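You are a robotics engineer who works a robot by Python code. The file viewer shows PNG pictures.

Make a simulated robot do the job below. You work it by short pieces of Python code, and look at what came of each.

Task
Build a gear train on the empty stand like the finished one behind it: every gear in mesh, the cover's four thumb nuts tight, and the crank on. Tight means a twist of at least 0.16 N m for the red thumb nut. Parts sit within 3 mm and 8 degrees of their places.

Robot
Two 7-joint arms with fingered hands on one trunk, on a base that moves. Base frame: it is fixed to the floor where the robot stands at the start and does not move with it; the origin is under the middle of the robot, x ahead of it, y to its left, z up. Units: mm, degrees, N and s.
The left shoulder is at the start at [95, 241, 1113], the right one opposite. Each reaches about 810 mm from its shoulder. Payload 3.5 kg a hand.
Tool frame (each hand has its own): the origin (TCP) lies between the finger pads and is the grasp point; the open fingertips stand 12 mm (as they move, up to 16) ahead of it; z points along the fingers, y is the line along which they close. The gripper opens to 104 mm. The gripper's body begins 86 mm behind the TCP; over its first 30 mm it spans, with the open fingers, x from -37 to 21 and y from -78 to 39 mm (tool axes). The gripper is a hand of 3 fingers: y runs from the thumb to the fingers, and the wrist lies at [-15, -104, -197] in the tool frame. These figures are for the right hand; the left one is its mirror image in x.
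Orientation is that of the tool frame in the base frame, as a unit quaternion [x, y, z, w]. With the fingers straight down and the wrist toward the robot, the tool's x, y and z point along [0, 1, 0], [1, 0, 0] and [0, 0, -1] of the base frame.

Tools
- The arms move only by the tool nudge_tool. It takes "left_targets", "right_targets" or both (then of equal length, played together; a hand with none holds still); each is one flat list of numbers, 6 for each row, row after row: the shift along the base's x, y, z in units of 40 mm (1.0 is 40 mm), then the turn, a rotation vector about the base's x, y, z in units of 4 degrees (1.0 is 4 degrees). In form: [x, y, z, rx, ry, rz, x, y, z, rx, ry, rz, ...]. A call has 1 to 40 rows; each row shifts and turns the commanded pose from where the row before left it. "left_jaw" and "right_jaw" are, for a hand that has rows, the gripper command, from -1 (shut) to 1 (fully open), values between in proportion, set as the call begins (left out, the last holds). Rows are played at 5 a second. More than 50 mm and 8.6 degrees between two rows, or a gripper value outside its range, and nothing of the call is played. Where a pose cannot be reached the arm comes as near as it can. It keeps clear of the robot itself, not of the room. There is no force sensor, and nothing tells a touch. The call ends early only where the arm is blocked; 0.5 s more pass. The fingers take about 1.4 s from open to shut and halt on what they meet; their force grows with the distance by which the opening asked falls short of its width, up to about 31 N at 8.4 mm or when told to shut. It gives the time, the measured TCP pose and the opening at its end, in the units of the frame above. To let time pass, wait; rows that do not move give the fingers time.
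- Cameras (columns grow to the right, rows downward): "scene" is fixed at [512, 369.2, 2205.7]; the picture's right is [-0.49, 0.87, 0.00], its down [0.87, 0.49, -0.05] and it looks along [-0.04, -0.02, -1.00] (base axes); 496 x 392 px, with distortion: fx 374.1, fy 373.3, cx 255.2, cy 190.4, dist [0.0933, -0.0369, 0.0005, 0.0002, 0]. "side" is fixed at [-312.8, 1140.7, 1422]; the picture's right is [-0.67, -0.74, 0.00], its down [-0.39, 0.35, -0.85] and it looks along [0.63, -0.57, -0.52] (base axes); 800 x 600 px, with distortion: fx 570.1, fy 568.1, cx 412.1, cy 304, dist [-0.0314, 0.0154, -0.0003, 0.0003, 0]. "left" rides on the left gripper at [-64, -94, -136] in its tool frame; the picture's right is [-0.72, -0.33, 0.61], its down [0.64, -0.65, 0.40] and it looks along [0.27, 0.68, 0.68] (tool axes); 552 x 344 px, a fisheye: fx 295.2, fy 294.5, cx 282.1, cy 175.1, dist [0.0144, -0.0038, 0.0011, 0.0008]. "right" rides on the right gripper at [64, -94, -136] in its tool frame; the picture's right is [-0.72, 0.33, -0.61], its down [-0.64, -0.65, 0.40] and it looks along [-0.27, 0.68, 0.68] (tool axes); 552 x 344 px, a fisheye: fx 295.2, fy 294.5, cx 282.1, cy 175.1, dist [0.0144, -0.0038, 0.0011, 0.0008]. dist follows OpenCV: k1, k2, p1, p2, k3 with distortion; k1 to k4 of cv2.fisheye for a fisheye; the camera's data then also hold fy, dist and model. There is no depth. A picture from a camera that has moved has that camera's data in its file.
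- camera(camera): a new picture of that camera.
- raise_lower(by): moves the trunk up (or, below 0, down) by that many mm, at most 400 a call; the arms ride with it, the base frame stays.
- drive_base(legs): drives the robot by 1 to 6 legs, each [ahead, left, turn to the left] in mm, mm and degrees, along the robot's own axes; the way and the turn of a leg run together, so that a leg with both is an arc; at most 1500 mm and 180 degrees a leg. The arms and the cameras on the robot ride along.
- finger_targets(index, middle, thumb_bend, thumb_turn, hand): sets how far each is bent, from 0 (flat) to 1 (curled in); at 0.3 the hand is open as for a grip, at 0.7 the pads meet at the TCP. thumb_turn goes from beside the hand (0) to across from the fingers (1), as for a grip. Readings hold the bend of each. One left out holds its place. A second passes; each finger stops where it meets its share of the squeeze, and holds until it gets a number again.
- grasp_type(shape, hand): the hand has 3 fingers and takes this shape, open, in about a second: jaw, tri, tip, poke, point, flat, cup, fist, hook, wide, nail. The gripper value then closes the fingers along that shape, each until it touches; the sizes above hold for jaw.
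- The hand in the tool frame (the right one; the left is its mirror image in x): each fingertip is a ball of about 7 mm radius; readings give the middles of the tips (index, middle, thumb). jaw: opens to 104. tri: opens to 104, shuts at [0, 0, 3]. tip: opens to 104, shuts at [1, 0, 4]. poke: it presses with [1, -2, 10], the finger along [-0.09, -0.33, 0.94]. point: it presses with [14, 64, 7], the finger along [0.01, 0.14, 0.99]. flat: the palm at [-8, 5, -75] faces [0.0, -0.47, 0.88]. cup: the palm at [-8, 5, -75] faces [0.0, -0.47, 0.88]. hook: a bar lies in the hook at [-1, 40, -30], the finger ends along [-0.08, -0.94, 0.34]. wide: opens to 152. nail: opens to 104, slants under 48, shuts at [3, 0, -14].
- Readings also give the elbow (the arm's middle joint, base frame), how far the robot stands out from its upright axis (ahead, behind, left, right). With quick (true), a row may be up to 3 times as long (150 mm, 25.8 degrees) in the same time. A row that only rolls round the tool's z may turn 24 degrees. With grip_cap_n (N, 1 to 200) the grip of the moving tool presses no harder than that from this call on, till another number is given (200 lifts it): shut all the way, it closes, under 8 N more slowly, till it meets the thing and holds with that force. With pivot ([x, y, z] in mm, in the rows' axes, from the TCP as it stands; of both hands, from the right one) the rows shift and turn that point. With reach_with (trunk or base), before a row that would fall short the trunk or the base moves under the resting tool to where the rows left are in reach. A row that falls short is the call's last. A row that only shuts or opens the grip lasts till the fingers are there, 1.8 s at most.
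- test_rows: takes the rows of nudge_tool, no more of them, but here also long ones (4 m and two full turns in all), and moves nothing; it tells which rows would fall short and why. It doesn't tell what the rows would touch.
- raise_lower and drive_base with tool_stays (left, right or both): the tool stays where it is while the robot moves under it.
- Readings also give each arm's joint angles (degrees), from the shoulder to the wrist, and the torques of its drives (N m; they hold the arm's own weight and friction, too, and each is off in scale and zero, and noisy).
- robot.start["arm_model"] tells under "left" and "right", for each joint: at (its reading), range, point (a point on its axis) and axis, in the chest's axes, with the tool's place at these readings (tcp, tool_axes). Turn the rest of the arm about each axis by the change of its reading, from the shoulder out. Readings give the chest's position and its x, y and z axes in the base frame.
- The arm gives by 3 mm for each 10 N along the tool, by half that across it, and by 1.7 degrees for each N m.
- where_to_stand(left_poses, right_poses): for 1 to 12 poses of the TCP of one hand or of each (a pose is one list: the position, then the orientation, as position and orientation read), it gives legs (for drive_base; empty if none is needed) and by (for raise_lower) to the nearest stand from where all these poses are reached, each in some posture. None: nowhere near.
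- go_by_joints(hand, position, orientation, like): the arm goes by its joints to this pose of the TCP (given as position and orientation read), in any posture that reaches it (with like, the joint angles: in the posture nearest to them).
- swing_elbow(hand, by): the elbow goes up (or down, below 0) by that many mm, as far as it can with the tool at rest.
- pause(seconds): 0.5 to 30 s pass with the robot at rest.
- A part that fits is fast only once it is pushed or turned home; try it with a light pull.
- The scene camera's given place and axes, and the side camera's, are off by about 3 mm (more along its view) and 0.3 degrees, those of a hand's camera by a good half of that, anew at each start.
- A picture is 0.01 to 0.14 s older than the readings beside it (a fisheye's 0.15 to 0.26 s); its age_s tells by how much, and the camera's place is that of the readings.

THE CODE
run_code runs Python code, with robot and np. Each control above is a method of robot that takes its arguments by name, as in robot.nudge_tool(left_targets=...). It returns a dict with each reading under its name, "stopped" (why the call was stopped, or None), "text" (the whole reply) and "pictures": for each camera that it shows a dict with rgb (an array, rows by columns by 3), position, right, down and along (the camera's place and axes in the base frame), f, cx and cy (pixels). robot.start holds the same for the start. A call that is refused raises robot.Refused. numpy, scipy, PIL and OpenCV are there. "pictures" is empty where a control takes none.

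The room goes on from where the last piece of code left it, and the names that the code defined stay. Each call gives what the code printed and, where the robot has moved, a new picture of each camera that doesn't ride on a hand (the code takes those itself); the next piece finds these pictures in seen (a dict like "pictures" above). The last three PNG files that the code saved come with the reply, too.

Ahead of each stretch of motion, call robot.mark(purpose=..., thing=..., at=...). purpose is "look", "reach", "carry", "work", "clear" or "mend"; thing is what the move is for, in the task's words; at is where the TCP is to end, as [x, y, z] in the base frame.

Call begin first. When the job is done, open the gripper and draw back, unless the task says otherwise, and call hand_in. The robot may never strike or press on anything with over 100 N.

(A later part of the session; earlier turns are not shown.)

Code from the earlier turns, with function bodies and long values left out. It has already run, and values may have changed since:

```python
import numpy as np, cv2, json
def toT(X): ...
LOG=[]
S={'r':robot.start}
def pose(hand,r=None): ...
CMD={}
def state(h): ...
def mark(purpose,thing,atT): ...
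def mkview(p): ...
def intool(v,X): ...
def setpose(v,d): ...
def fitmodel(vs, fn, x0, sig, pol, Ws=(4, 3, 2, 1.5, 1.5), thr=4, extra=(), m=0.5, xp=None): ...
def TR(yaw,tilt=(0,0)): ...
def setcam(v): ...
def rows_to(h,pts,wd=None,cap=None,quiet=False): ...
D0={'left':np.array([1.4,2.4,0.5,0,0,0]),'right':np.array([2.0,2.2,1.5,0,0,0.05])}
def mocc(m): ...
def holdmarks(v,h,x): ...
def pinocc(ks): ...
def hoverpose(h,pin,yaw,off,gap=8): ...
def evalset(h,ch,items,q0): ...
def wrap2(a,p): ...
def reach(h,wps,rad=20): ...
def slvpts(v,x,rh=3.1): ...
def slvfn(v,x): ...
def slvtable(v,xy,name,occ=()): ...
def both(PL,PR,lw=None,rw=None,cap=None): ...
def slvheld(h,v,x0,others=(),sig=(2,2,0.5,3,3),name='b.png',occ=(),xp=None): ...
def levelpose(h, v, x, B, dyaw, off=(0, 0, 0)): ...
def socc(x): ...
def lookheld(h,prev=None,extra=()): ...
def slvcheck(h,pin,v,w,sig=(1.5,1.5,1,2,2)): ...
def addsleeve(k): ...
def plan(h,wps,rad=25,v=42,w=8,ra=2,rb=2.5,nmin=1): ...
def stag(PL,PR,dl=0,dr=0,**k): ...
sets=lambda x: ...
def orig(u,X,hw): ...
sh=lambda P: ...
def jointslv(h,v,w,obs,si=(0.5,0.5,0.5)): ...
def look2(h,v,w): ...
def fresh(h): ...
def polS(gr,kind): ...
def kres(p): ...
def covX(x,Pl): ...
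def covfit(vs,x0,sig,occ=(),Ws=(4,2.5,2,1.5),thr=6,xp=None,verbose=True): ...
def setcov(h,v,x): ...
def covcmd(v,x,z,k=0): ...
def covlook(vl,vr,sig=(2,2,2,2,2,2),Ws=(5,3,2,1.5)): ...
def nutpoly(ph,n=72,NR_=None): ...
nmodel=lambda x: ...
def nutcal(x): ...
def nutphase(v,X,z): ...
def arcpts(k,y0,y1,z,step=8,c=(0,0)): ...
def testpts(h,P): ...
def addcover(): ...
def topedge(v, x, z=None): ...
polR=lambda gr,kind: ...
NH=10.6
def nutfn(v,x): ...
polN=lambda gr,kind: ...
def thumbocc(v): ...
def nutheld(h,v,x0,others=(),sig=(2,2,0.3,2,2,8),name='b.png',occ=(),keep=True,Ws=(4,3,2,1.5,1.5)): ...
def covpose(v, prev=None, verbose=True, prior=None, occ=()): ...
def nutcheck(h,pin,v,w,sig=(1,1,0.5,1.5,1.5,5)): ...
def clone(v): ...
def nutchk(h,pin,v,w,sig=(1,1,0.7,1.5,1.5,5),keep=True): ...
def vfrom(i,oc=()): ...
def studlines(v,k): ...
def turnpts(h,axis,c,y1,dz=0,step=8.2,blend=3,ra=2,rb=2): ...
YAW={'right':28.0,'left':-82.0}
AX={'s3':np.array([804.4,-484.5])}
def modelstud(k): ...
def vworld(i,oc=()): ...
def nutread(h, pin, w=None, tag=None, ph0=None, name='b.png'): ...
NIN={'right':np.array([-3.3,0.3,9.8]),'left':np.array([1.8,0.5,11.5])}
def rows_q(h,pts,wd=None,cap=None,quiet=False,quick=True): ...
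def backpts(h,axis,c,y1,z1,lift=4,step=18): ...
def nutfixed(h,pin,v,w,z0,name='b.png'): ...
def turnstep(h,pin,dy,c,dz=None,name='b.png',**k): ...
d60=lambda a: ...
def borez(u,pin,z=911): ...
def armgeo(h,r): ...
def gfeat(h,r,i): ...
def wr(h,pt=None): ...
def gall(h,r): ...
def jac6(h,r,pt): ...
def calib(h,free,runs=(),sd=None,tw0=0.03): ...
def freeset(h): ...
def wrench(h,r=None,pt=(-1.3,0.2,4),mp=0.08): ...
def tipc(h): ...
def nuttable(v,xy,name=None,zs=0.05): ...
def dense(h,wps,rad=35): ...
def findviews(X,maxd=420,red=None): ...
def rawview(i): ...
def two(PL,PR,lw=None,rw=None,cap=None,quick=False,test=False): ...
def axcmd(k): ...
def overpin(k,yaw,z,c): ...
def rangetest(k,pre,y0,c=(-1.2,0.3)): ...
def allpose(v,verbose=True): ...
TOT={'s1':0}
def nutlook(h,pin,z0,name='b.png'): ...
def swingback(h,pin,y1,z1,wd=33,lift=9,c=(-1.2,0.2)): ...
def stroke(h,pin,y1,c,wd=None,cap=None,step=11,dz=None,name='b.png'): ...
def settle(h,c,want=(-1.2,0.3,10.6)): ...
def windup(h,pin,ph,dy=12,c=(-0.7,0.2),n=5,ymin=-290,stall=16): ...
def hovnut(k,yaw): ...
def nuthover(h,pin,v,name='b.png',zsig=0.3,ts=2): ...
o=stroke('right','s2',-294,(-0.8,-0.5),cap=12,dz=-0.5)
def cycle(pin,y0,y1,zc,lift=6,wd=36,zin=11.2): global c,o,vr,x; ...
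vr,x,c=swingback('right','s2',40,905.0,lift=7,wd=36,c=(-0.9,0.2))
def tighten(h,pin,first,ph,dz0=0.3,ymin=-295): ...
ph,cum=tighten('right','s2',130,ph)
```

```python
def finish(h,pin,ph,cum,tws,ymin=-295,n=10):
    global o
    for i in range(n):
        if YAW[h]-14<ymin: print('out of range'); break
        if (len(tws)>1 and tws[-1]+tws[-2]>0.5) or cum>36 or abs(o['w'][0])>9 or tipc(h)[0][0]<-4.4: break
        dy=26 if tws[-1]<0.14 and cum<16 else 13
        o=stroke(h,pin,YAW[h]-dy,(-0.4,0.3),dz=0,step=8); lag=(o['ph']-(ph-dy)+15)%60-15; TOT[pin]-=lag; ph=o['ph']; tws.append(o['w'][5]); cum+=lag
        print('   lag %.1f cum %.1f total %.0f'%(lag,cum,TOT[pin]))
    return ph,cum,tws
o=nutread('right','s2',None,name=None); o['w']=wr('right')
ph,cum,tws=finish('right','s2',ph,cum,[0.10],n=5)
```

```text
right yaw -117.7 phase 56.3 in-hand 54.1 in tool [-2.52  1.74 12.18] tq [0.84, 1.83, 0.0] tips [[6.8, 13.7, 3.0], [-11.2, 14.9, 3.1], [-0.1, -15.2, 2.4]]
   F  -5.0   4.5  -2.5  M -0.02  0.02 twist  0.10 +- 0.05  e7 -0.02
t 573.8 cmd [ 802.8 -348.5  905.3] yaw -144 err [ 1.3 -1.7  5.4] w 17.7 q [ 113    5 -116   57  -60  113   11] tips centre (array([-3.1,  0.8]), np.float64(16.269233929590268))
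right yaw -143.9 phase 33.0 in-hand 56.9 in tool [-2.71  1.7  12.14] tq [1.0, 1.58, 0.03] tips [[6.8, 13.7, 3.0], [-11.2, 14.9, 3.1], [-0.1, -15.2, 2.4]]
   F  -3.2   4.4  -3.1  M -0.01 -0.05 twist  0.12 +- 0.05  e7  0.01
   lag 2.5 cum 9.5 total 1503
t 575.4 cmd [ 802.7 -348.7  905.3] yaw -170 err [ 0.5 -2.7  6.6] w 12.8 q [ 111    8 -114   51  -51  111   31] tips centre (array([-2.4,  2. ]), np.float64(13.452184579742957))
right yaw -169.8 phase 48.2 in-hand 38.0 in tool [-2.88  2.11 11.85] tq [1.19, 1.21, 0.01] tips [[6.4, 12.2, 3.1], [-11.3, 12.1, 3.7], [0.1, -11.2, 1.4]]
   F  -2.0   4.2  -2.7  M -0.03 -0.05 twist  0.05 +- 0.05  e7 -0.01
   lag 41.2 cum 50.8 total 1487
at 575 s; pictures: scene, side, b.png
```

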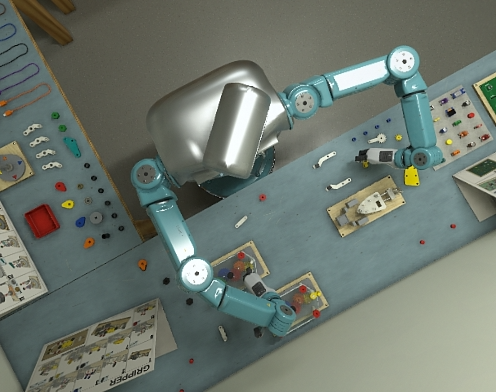

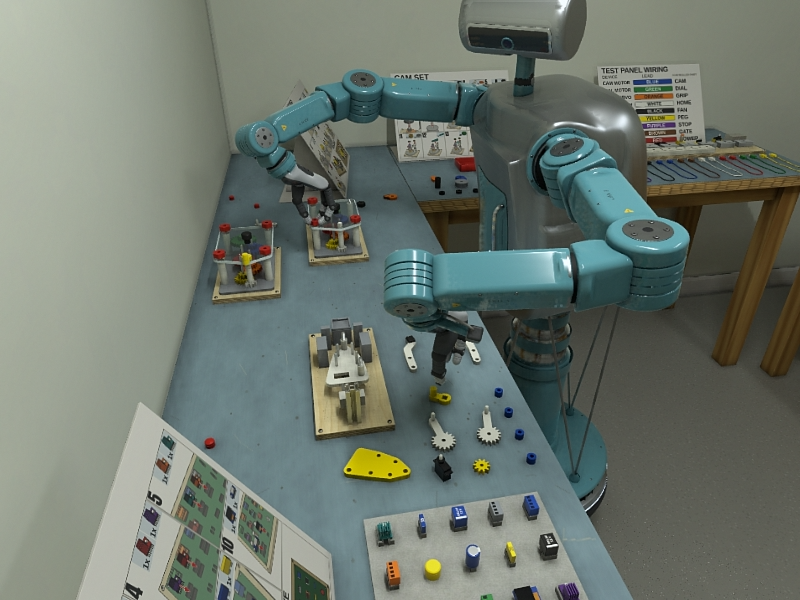

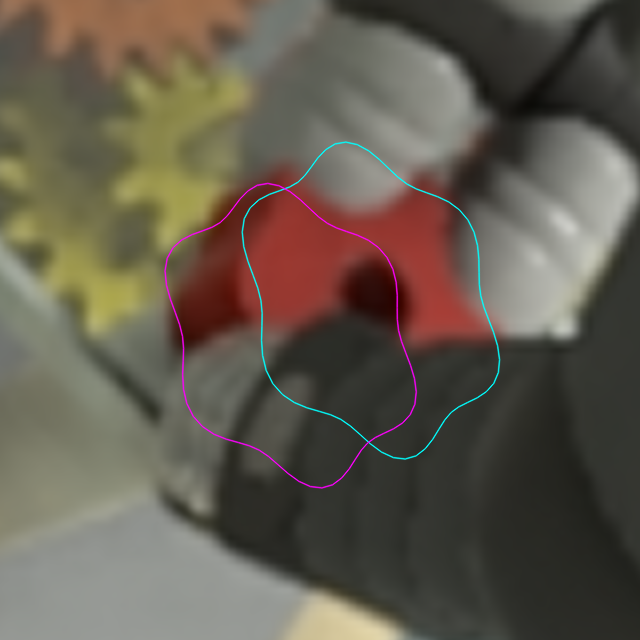

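```python
s=state('right'); s[3]=YAW['right']; mark('mend','red thumb nut',s)
rows_to('right',[s,s],wd=34); wr('right')
vr,x,c=nutlook('right','s2',899.3)
```

```text
right T [ 801.4 -349.1  912.3] yaw -169.5 tilt [0. 0.] w 36.2 elb [ 672.2 -467.9 1156.6] q [ 111    8 -114   52  -50  111   31]
t 577.0 base T [ 279.8 -208.9] 57.7 chest [ 354.  -211.9 1122.6] stopped None
  right cmd [ 802.7 -348.7  905.3 -170.     0.     0. ] err [-1.3 -0.4  7. ] tips [[5.9, 24.9, 4.1], [-10.9, 23.8, 3.0], [0.3, -24.4, 2.7]]
   F   0.3   0.2  -0.2  M -0.01 -0.03 twist  0.04 +- 0.05  e7  0.02
right all fit [ 1.67  2.86 -1.37 -0.12  0.3  -0.08] +- [0.11 0.13 0.2 ] n 174 25 97 tcp [ 803.02 -346.26  910.93]
nut [ 803.88 -345.71  899.13   -0.24   -0.57   11.83] +- [0.21 0.12 0.26 0.38 0.32 0.69] (100, 0.16) [100] | in tool [-0.4  -1.01 11.79] top [-0.45 -0.86  1.19]
  nut z 899.13 (expected 899.27) phase 11.8 in tool [-0.4 -1.  11.8] axis in cmd frame [ 803.5 -348.2]
at 577 s; pictures: scene, side, b.png
```

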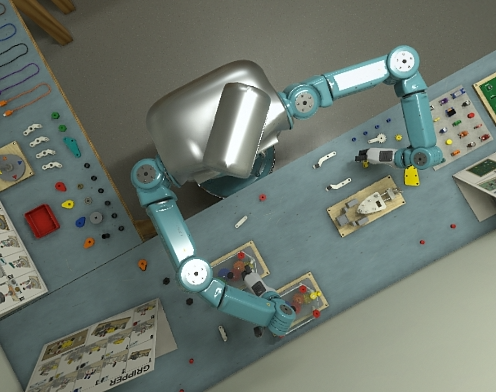

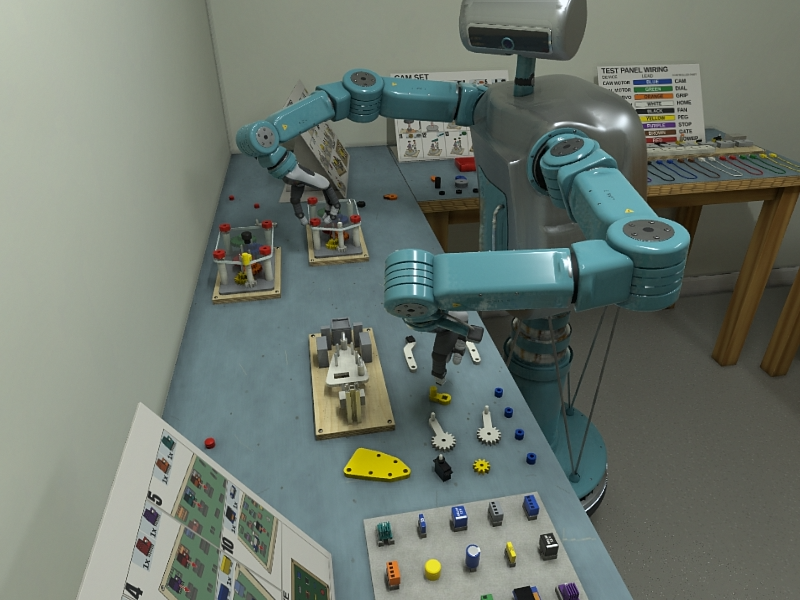

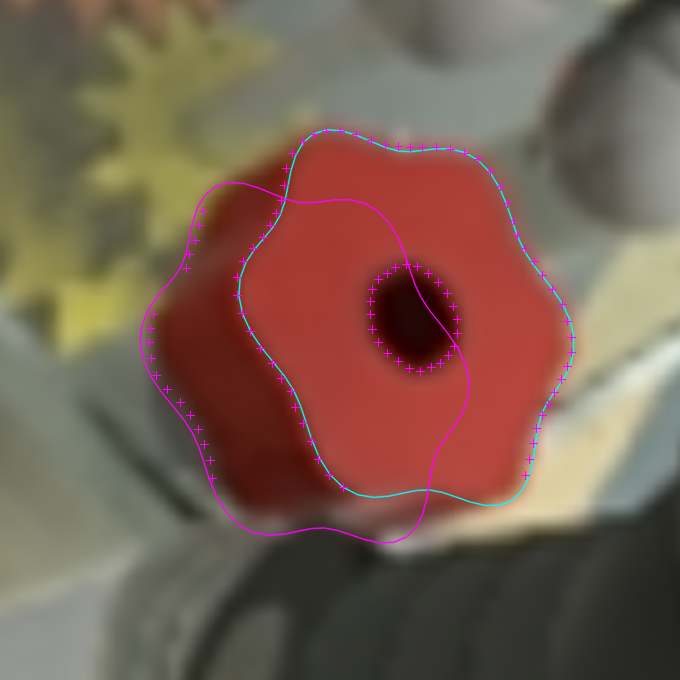

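```python
TOT['s2']=1524; AX['s2']=np.array([803.1,-348.3]); ph=x[5]%60
P=turnpts('right',AX['s2'],(-0.7,0.2),-186,dz=0,step=8,ra=1,rb=1); mark('reach','red thumb nut',P[-1]); rows_to('right',P,quiet=True); YAW['right']=-186.0
NIN['right']=np.array([-0.9,0.2,11.6])
o=stroke('right','s2',-204,(-0.5,0.2),wd=10.5,cap=22,dz=0,step=8); lag=(o['ph']-(ph-18)+15)%60-15; TOT['s2']-=lag; ph=o['ph']; print('lag',lag,TOT)
cum=lag; tws=[o['w'][5]]
```

```text
t 580.3 cmd [ 803.1 -348.8  905.3] yaw -204 err [-2.1 -1.8  7.2] w 19.0 q [ 112   17 -114   58  -38   97   58] tips centre (array([-1.6, -0. ]), np.float64(16.32673015713916))
right yaw 156.1 phase 53.7 in-hand 17.5 in tool [-1.07  0.88 11.86] tq [1.03, 0.42, 0.12] tips [[4.7, 15.0, 4.1], [-10.9, 13.4, 2.4], [-0.1, -16.3, 2.3]]
   F  -0.6   3.6   0.3  M  0.04  0.00 twist  0.11 +- 0.05  e7  0.10
lag -0.1401501309245532 {'s1': np.float64(1544.6433039121248), 's2': np.float64(1542.1401501309247)}
at 580 s; pictures: scene, side, b.png
```

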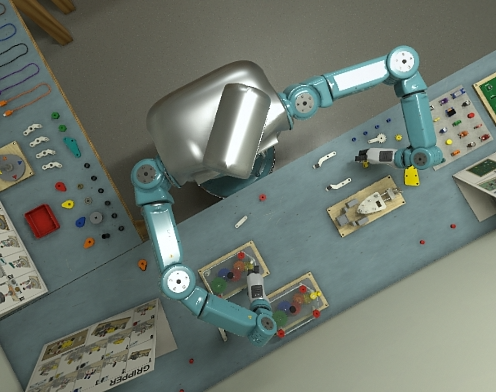

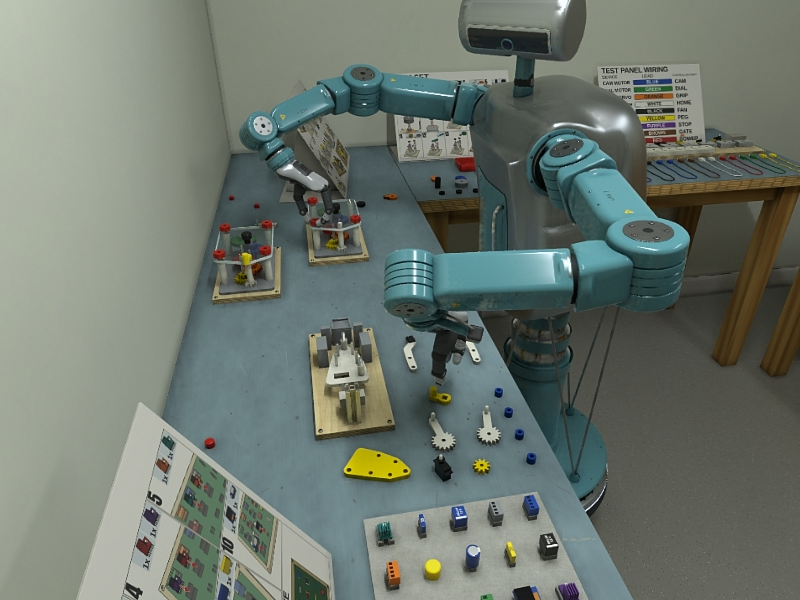

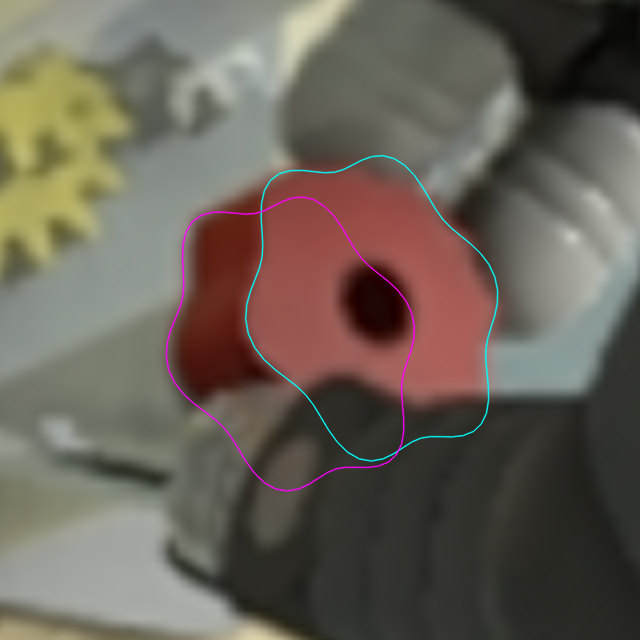

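```python
def finish(h,pin,ph,cum,tws,ymin=-302,n=10):
    global o
    for i in range(n):
        if YAW[h]-13<ymin: print('out of range'); break
        if (len(tws)>1 and tws[-1]+tws[-2]>0.5) or cum>30 or abs(o['w'][0])>9 or tipc(h)[0][0]<-4.4 or tipc(h)[1]<15: break
        dy=min(24 if tws[-1]<0.15 and cum<10 else 13,YAW[h]-ymin)
        o=stroke(h,pin,YAW[h]-dy,(-0.4,0.3),dz=0,step=8); lag=(o['ph']-(ph-dy)+15)%60-15; TOT[pin]-=lag; ph=o['ph']; tws.append(o['w'][5]); cum+=lag
        print('   lag %.1f cum %.1f total %.0f'%(lag,cum,TOT[pin]))
    return ph,cum,tws
ph,cum,tws=finish('right','s2',ph,cum,tws,n=6)
```

```text
t 581.9 cmd [ 803.  -348.8  905.3] yaw -228 err [0.4 0.3 5.8] w 18.7 q [ 114   26 -115   68  -35   82   78] tips centre (array([0.8, 0.9]), np.float64(17.18314785534704))
right yaw 132.3 phase 30.5 in-hand 18.2 in tool [-0.58  0.9  11.88] tq [0.85, 0.08, -0.03] tips [[7.0, 16.9, 3.3], [-10.9, 13.4, 2.4], [-0.1, -16.3, 2.3]]
   F  -0.7   1.4  -0.5  M -0.05  0.00 twist -0.05 +- 0.05  e7 -0.05
   lag 0.8 cum 0.7 total 1565
t 583.5 cmd [ 802.8 -348.7  905.3] yaw -252 err [ 0.2 -1.2  5.1] w 19.3 q [ 118   34 -118   82  -36   63   99] tips centre (array([-2.1,  0.5]), np.float64(16.595949681524708))
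right yaw 108.5 phase 13.2 in-hand 24.7 in tool [-0.74  0.99 11.86] tq [0.82, -0.72, 0.06] tips [[5.8, 15.1, 3.5], [-11.1, 14.4, 2.2], [-1.4, -16.1, 2.5]]
   F  -1.9   2.7   0.1  M  0.01 -0.03 twist  0.13 +- 0.06  e7  0.04
   lag 6.7 cum 7.4 total 1583
t 584.9 cmd [ 802.7 -348.6  905.3] yaw -276 err [-2.7 -0.6  6.2] w 18.7 q [ 125   39 -126   94  -40   43  122] tips centre (array([-3. ,  0.4]), np.float64(16.551802257769086))
right yaw 84.8 phase 4.0 in-hand 39.2 in tool [-2.31  1.18 11.75] tq [0.42, -1.26, 0.07] tips [[7.0, 13.6, 2.5], [-10.9, 14.9, 3.2], [-1.4, -16.1, 2.5]]
   F  -2.8   2.8  -0.5  M -0.02  0.00 twist  0.16 +- 0.06  e7  0.05
   lag 14.8 cum 22.2 total 1592
t 586.0 cmd [ 802.6 -348.5  905.3] yaw -289 err [-2.  -0.6  5.2] w 19.1 q [ 130   40 -132  102  -47   32  141] tips centre (array([-2.5,  1.6]), np.float64(16.51716495154044))
right yaw 71.8 phase 56.5 in-hand 44.8 in tool [-2.72  1.54 11.74] tq [0.15, -1.49, 0.08] tips [[8.1, 14.2, 2.6], [-12.0, 15.1, 1.5], [-1.2, -14.9, 1.9]]
   F  -3.7   2.7  -1.4  M  0.00  0.07 twist  0.16 +- 0.06  e7  0.06
   lag 5.5 cum 27.7 total 1599
t 587.3 cmd [ 802.6 -348.3  905.3] yaw -302 err [-3.6  2.5  5.7] w 18.5 q [ 139   35 -144  108  -51   19  160] tips centre (array([-4.5,  0.2]), np.float64(16.671828696444656))
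right yaw 58.9 phase 49.9 in-hand 50.9 in tool [-4.43  1.04 11.55] tq [-0.44, -1.54, -0.02] tips [[7.7, 11.5, 2.1], [-12.0, 15.1, 1.5], [6.5, -12.3, 0.9]]
   F  -6.6   1.3  -1.7  M -0.01 -0.01 twist  0.24 +- 0.07  e7 -0.04
   lag 6.3 cum 34.1 total 1606
out of range
at 587 s; pictures: scene, side, b.png
```

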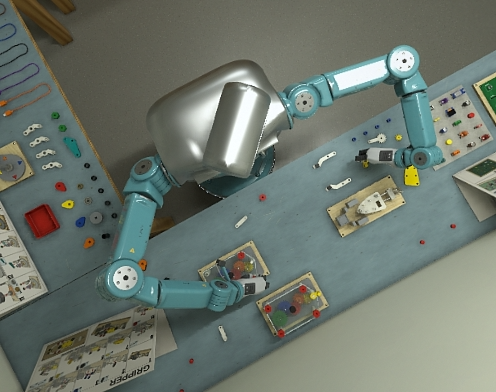

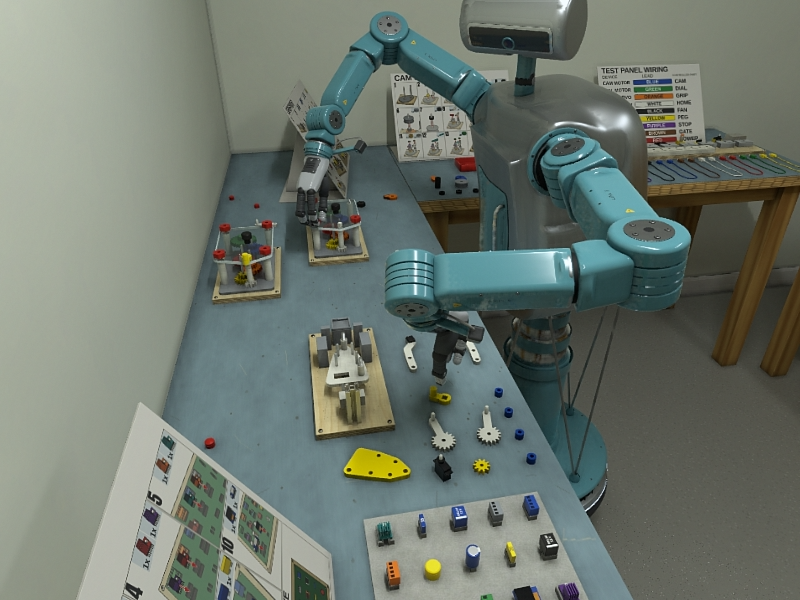

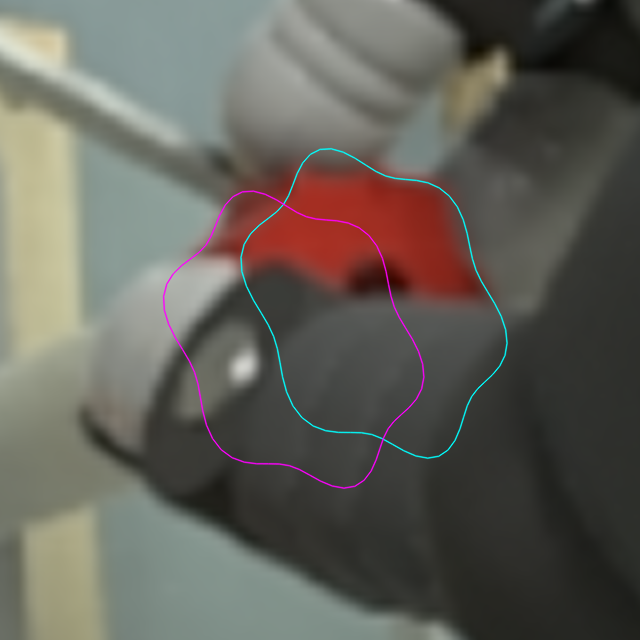

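```python
P=backpts('right',AX['s2'],(-0.6,0.2),-140,905.6,lift=4); P=np.r_[P[:1],P]; mark('reach','red thumb nut',P[-1]); rows_q('right',P,wd=36,quiet=True); YAW['right']=-140.0
print(toT(pose('right')[0])-CMD['right'][0]); w0=wr('right')
vr,x,c=nutlook('right','s2',899.0); print('in-hand',(x[5]+140)%60)
```

```text
[-0.  -0.3  4.5]
   F  -0.8   0.1  -1.5  M  0.01  0.06 twist -0.00 +- 0.05  e7  0.03
right all fit [ 1.24  2.48  0.79  0.02  0.12 -0.01] +- [0.15 0.19 0.23] n 167 5 78 tcp [ 804.87 -346.5   910.89]
nut [ 803.91 -346.02  899.34    0.17   -0.22   -9.89] +- [0.22 0.08 0.26 0.38 0.3  0.62] (119, 0.19) [119] | in tool [-0.92  0.44 11.56] top [-0.98  0.48  0.96]
  nut z 899.34 (expected 898.94) phase 50.1 in tool [-0.9  0.4 11.6] axis in cmd frame [ 802.7 -348.2]
in-hand 10.108635546874893
at 591 s; pictures: scene, side, b.png
```

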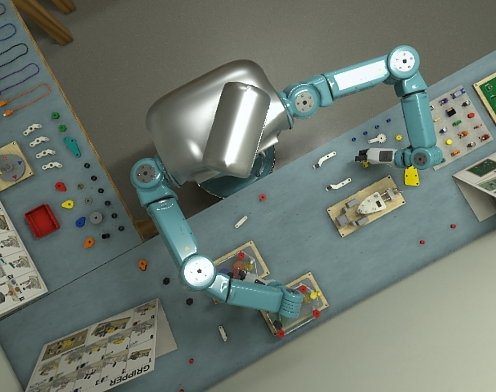

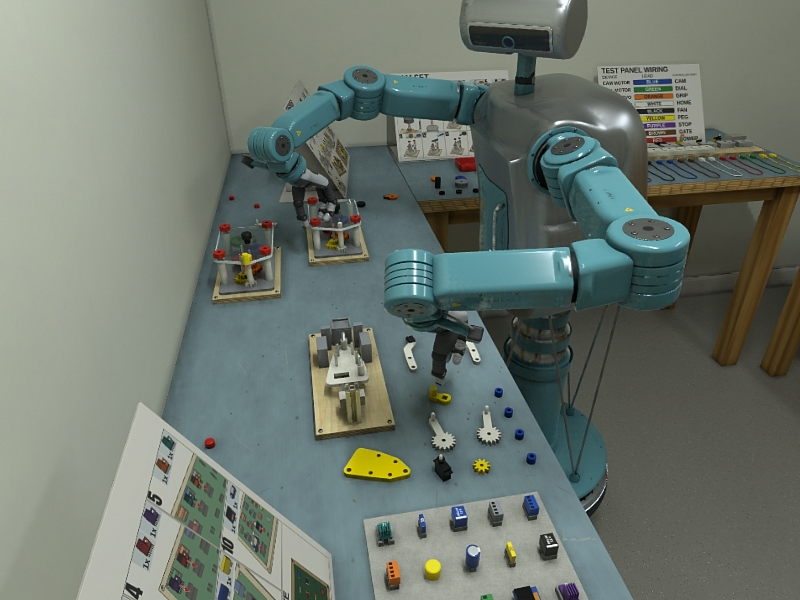

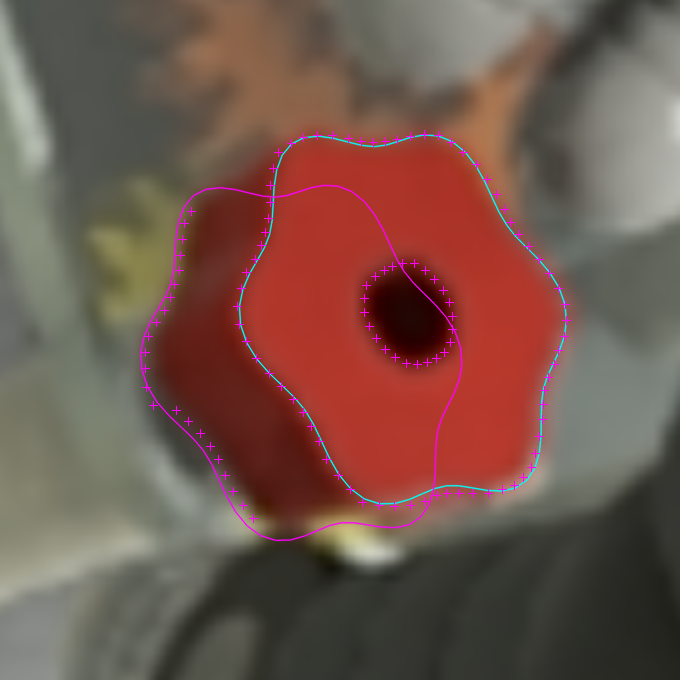

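```python
def pullup(h,pin,ph,first=22,cx=0.5,n=6,start=True,ymin=-295,cum=0,tws=None,goal=0.54):
    global o
    tws=tws or []
    for i in range(n):
        dy=first if i==0 and start else 11
        if YAW[h]-dy<ymin: print('out of range'); break
        o=stroke(h,pin,YAW[h]-dy,(cx,0.2),dz=0,step=8,**(dict(wd=10,cap=24) if i==0 and start else {})); lag=(o['ph']-(ph-dy)+15)%60-15; TOT[pin]-=lag; ph=o['ph']; tws.append(o['w'][5]); cum+=lag
        print('   cx %.1f lag %.1f cum %.1f total %.0f'%(cx,lag,cum,TOT[pin]))
        cx=float(np.clip(cx+1.0*(-0.9-o['intool'][0]),-1.5,4))
        if (len(tws)>1 and tws[-1]+tws[-2]>goal) or cum>42 or abs(o['w'][0])>9 or o['intool'][0]<-3.3 or tipc(h)[1]<15: break
    return ph,cum,tws,cx
AX['s2']=np.array([802.9,-348.3]); NIN['right']=np.array([-0.9,0.3,11.5])
ph,cum,tws,cx=pullup('right','s2',x[5]%60,n=4)
```

```text
t 593.6 cmd [ 802.9 -347.8  905.6] yaw -162.0 err [ 2.2 -3.1  4.9] w 14.9 q [ 110    7 -112   52  -56  113   24] tips centre (array([-4.4,  0.2]), np.float64(16.450102220550036))
right yaw -161.4 phase 48.7 in-hand 30.1 in tool [-3.58  1.38 11.64] tq [1.49, 0.14, -0.03] tips [[5.9, 13.1, 3.5], [-11.0, 15.3, 3.3], [-4.7, -16.2, 1.7]]
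   F  -6.2   1.1  -1.0  M  0.02  0.02 twist  0.17 +- 0.05  e7 -0.05
   cx 0.5 lag 20.6 cum 20.6 total 1607
at 594 s; pictures: scene, side, b.png
```

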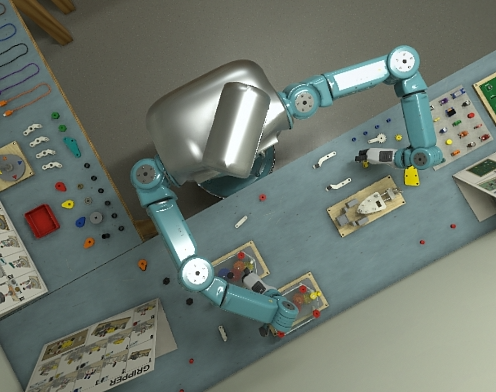

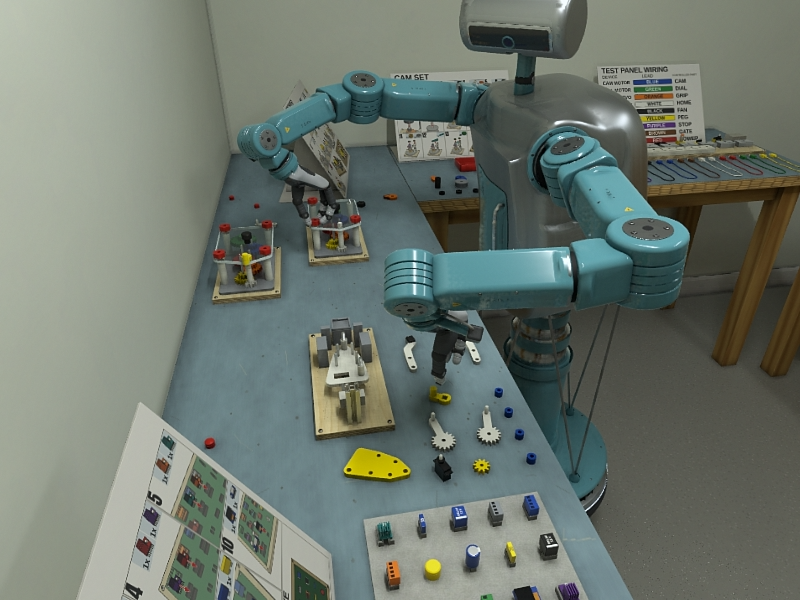

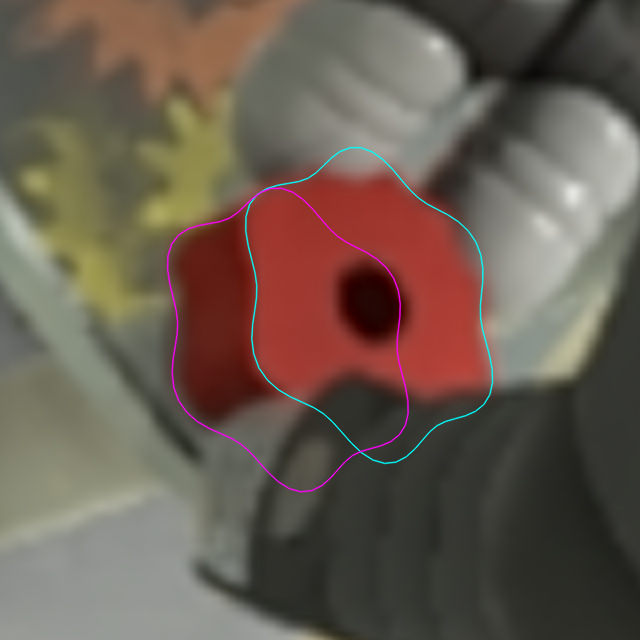

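```python
def pullup(h,pin,ph,first=22,cx=0.5,n=6,start=True,ymin=-295,cum=0,tws=None,goal=0.52):
    global o
    tws=tws or []
    for i in range(n):
        dy=first if i==0 and start else 11
        if YAW[h]-dy<ymin: print('out of range'); break
        o=stroke(h,pin,YAW[h]-dy,(cx,0.2),dz=0,step=8,**(dict(wd=10,cap=24) if i==0 and start else {})); lag=(o['ph']-(ph-dy)+15)%60-15; TOT[pin]-=lag; ph=o['ph']; tws.append(o['w'][5]); cum+=lag
        off=S['r'][h+'_fingertips'][2][0]-o['intool'][0]; print('   cx %.1f lag %.1f cum %.1f total %.0f thumb off %.1f'%(cx,lag,cum,TOT[pin],off))
        if (len(tws)>1 and tws[-1]+tws[-2]>goal) or tws[-1]>0.31 or cum>50 or abs(o['w'][0])>11 or off>3.3 or tipc(h)[1]<15: break
    return ph,cum,tws,cx
ph,cum,tws,cx=pullup('right','s2',ph,cx=1.2,n=3,start=False,cum=cum,tws=tws)
```

```text
t 595.0 cmd [ 803.  -347.1  905.6] yaw -173.0 err [0.5 0.1 5.9] w 15.0 q [ 109    8 -111   50  -52  111   34] tips centre (array([-1. ,  0.1]), np.float64(16.14820698787346))
right yaw -172.2 phase 43.1 in-hand 35.3 in tool [ 1.46  0.72 11.76] tq [0.06, 0.96, 0.21] tips [[6.4, 14.5, 4.0], [-11.4, 12.5, 2.4], [-1.2, -16.0, 3.2]]
   F   2.1   0.5  -2.1  M -0.04 -0.07 twist  0.18 +- 0.05  e7  0.19
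   cx 1.2 lag 5.4 cum 26.0 total 1613 thumb off -2.7
t 597.0 cmd [ 803.2 -347.1  905.6] yaw -184.0 err [-2.6 -3.6  5. ] w 13.3 q [ 109   11 -110   52  -49  108   43] tips centre (array([-3.1, -3.2]), np.float64(17.71376861898747))
code238:5: RuntimeWarning: Mean of empty slice.
  P=np.c_[X[0]+r_*np.cos(a),X[1]+r_*np.sin(a),np.full(len(a),z)]; uv=pj(v,P).astype(np.float32); ok=visible(v,P,m=1); f=cv2.remap(red,uv[:,:1],uv[:,1:],cv2.INTER_LINEAR).ravel(); tot+=((f-f[ok].mean())*np.exp(6j*a))[ok].sum()
right yaw 176.5 phase 0.0 in-hand 3.5 in tool [-0.9  0.3 11.5] tq [0.79, -1.65, -0.31] tips [[5.9, 12.1, 2.8], [-11.4, 12.5, 2.4], [13.9, 1.8, -3.6]]
   F  -7.9  -7.4  -3.2  M  0.02  0.00 twist  0.01 +- 0.05  e7 -0.34
   cx 1.2 lag 27.9 cum 53.9 total 1596 thumb off 14.8
at 597 s; pictures: scene, side, b.png
```

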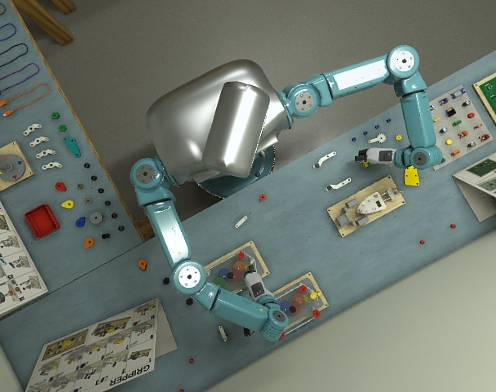

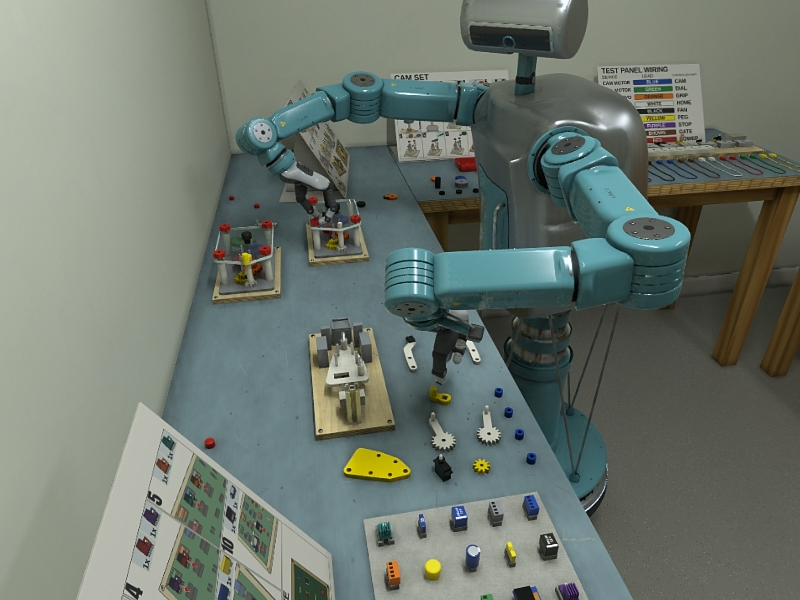

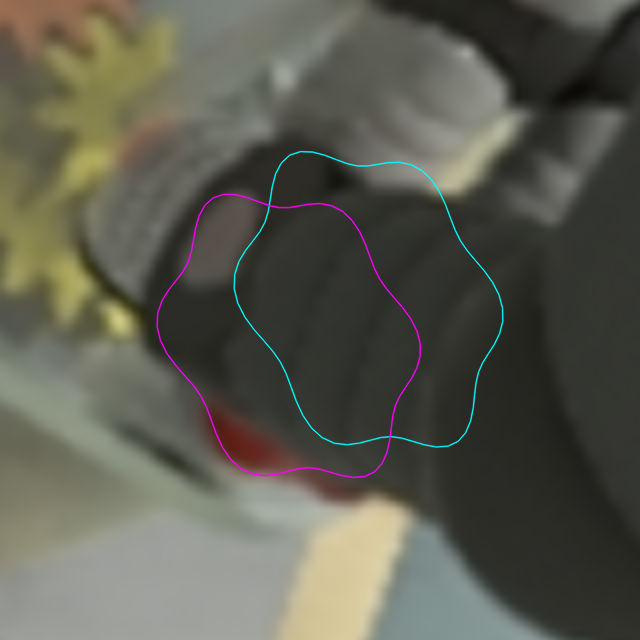

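```python
s=state('right'); s[3]=YAW['right']; mark('mend','red thumb nut',s+[0,0,6,0,0,0]); s1=s.copy(); s1[:2]=AX['s2']-(TR(s[3])@[-0.8,0.2,0])[:2]; s1[2]+=6
rows_to('right',[s+[0,0,2,0,0,0],(s+s1)/2+[0,0,2,0,0,0],s1],wd=38); wr('right')
vr,x,c=nutlook('right','s2',899.0)
```

```text
right T [ 802.9 -349.1  917.9] yaw 176.3 tilt [-0.1 -0. ] w 38.7 elb [ 670.4 -483.6 1150.3] q [ 109   11 -109   51  -48  109   43]
t 598.7 base T [ 279.8 -208.9] 57.7 chest [ 352.2 -211.8 1124.2] stopped None
  right cmd [ 803.  -349.1  911.6  176.     0.     0. ] err [-0.2  0.   6.3] tips [[6.0, 25.0, 4.1], [-11.6, 26.3, 3.8], [-0.4, -26.8, 3.4]]
   F  -0.0   0.2   0.3  M  0.01  0.01 twist -0.06 +- 0.05  e7 -0.04
right all fit [ 1.55  2.68 -0.18 -0.09  0.23  0.04] +- [0.12 0.19 0.25] n 170 7 99 tcp [ 804.43 -346.42  917.72]
nut [ 803.86 -345.82  898.78   -0.18   -0.52  -15.83] +- [0.18 0.15 0.27 0.36 0.34 0.6 ] (115, 0.17) [115] | in tool [-0.64  0.55 18.94] top [-0.63  0.68  8.34]
  nut z 898.78 (expected 898.97) phase 44.2 in tool [-0.6  0.5 18.9] axis in cmd frame [ 802.5 -348.5]
at 599 s; pictures: scene, side, b.png
```

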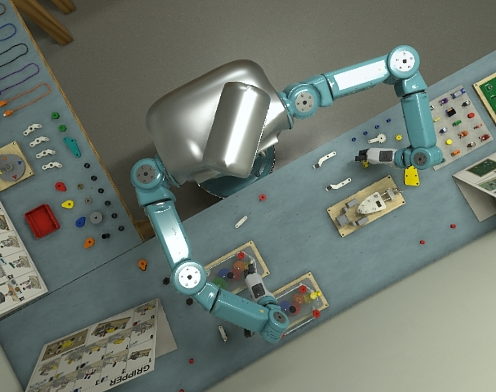

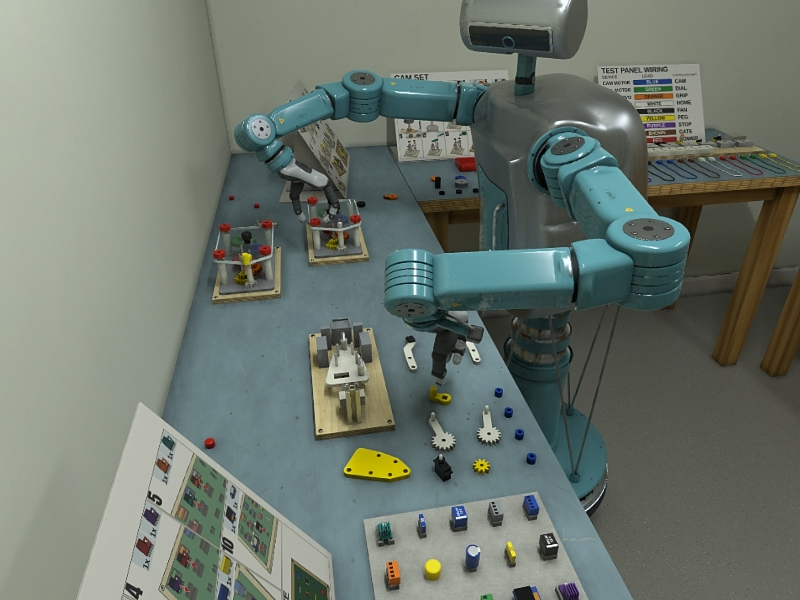

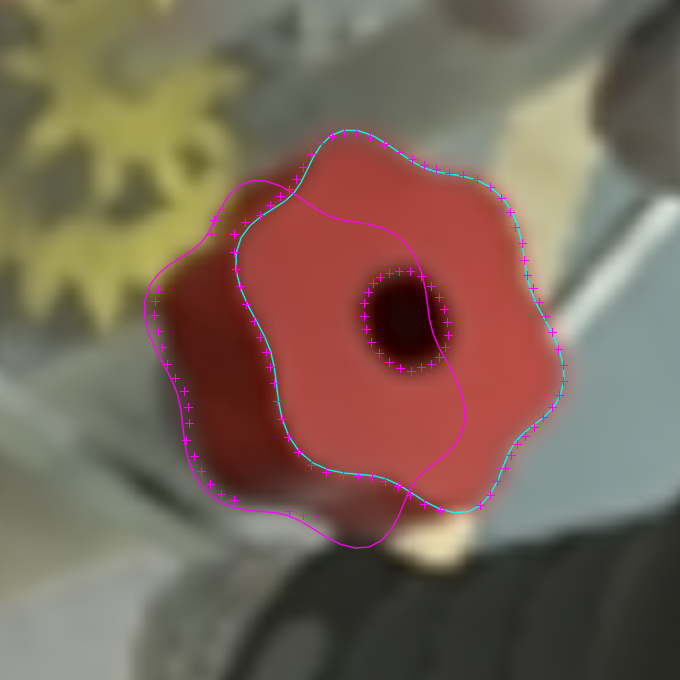

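```python
import io,contextlib,warnings
DATA=[]; done=set()
for p in LOG:
    r=p['r']
    if p['cam']!='right' or r['time']<305 or r['time'] in done or not 12<r['right_grip_width']<21: continue
    done.add(r['time']); T=np.array(r['right_fingertips'])
    if T[2,1]>-10: continue
    v=mkview(p); setcam(v); setpose(v,D0['right']); b=v['t']+v['Rt']@np.array([-1.5,0.3,11.0])
    with warnings.catch_warnings():
        warnings.simplefilter('ignore'); ph_=nutphase(v,b,b[2]+NH)
    xx,sd_,ms,q=fitmodel([v],nutfn,np.r_[b,0,0,ph_],(2.5,2.5,0.1,1,1,10),polN,extra=thumbocc(v),m=-2.5,Ws=(4,3,2,1.5,1.5),thr=6)
    cc=intool(v,xx[:3]); out=[]
    for t in T:
        d=v['Rt']@np.r_[t[:2]-cc[:2],0]; out.append((np.hypot(d[0],d[1]),(np.degrees(np.arctan2(d[1],d[0]))-xx[5])%60))
    w,C,e=wrench('right',r); DATA.append((r['time'],cc,out,w,T))
import matplotlib
print(len(DATA))
for k,nm in enumerate(('index','middle','thumb')):
    R_=np.array([d[2][k][0] for d in DATA]); a=np.radians(6*np.array([d[2][k][1] for d in DATA])); A=np.c_[np.ones(len(a)),np.cos(a),np.sin(a)]; co=np.linalg.lstsq(A,R_,rcond=None)[0]; print(nm,np.round(co,2),np.std(R_-A@co).round(2),np.round(np.sqrt(np.diag(np.linalg.inv(A.T@A)))*np.std(R_-A@co),2))
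for d in DATA: print('%.0f'%d[0],'c',d[1][:2],' '.join('%4.1f@%2.0f'%o_ for o_ in d[2]),'tz',d[4][:,2],'F',d[3][:3],'tw %.2f'%d[3][5])
```

```text
Traceback (most recent call last):
  File "code343", line 16, in <module>
    import matplotlib
ModuleNotFoundError: No module named 'matplotlib'
at 599 s; pictures: none, as the robot has not moved
```

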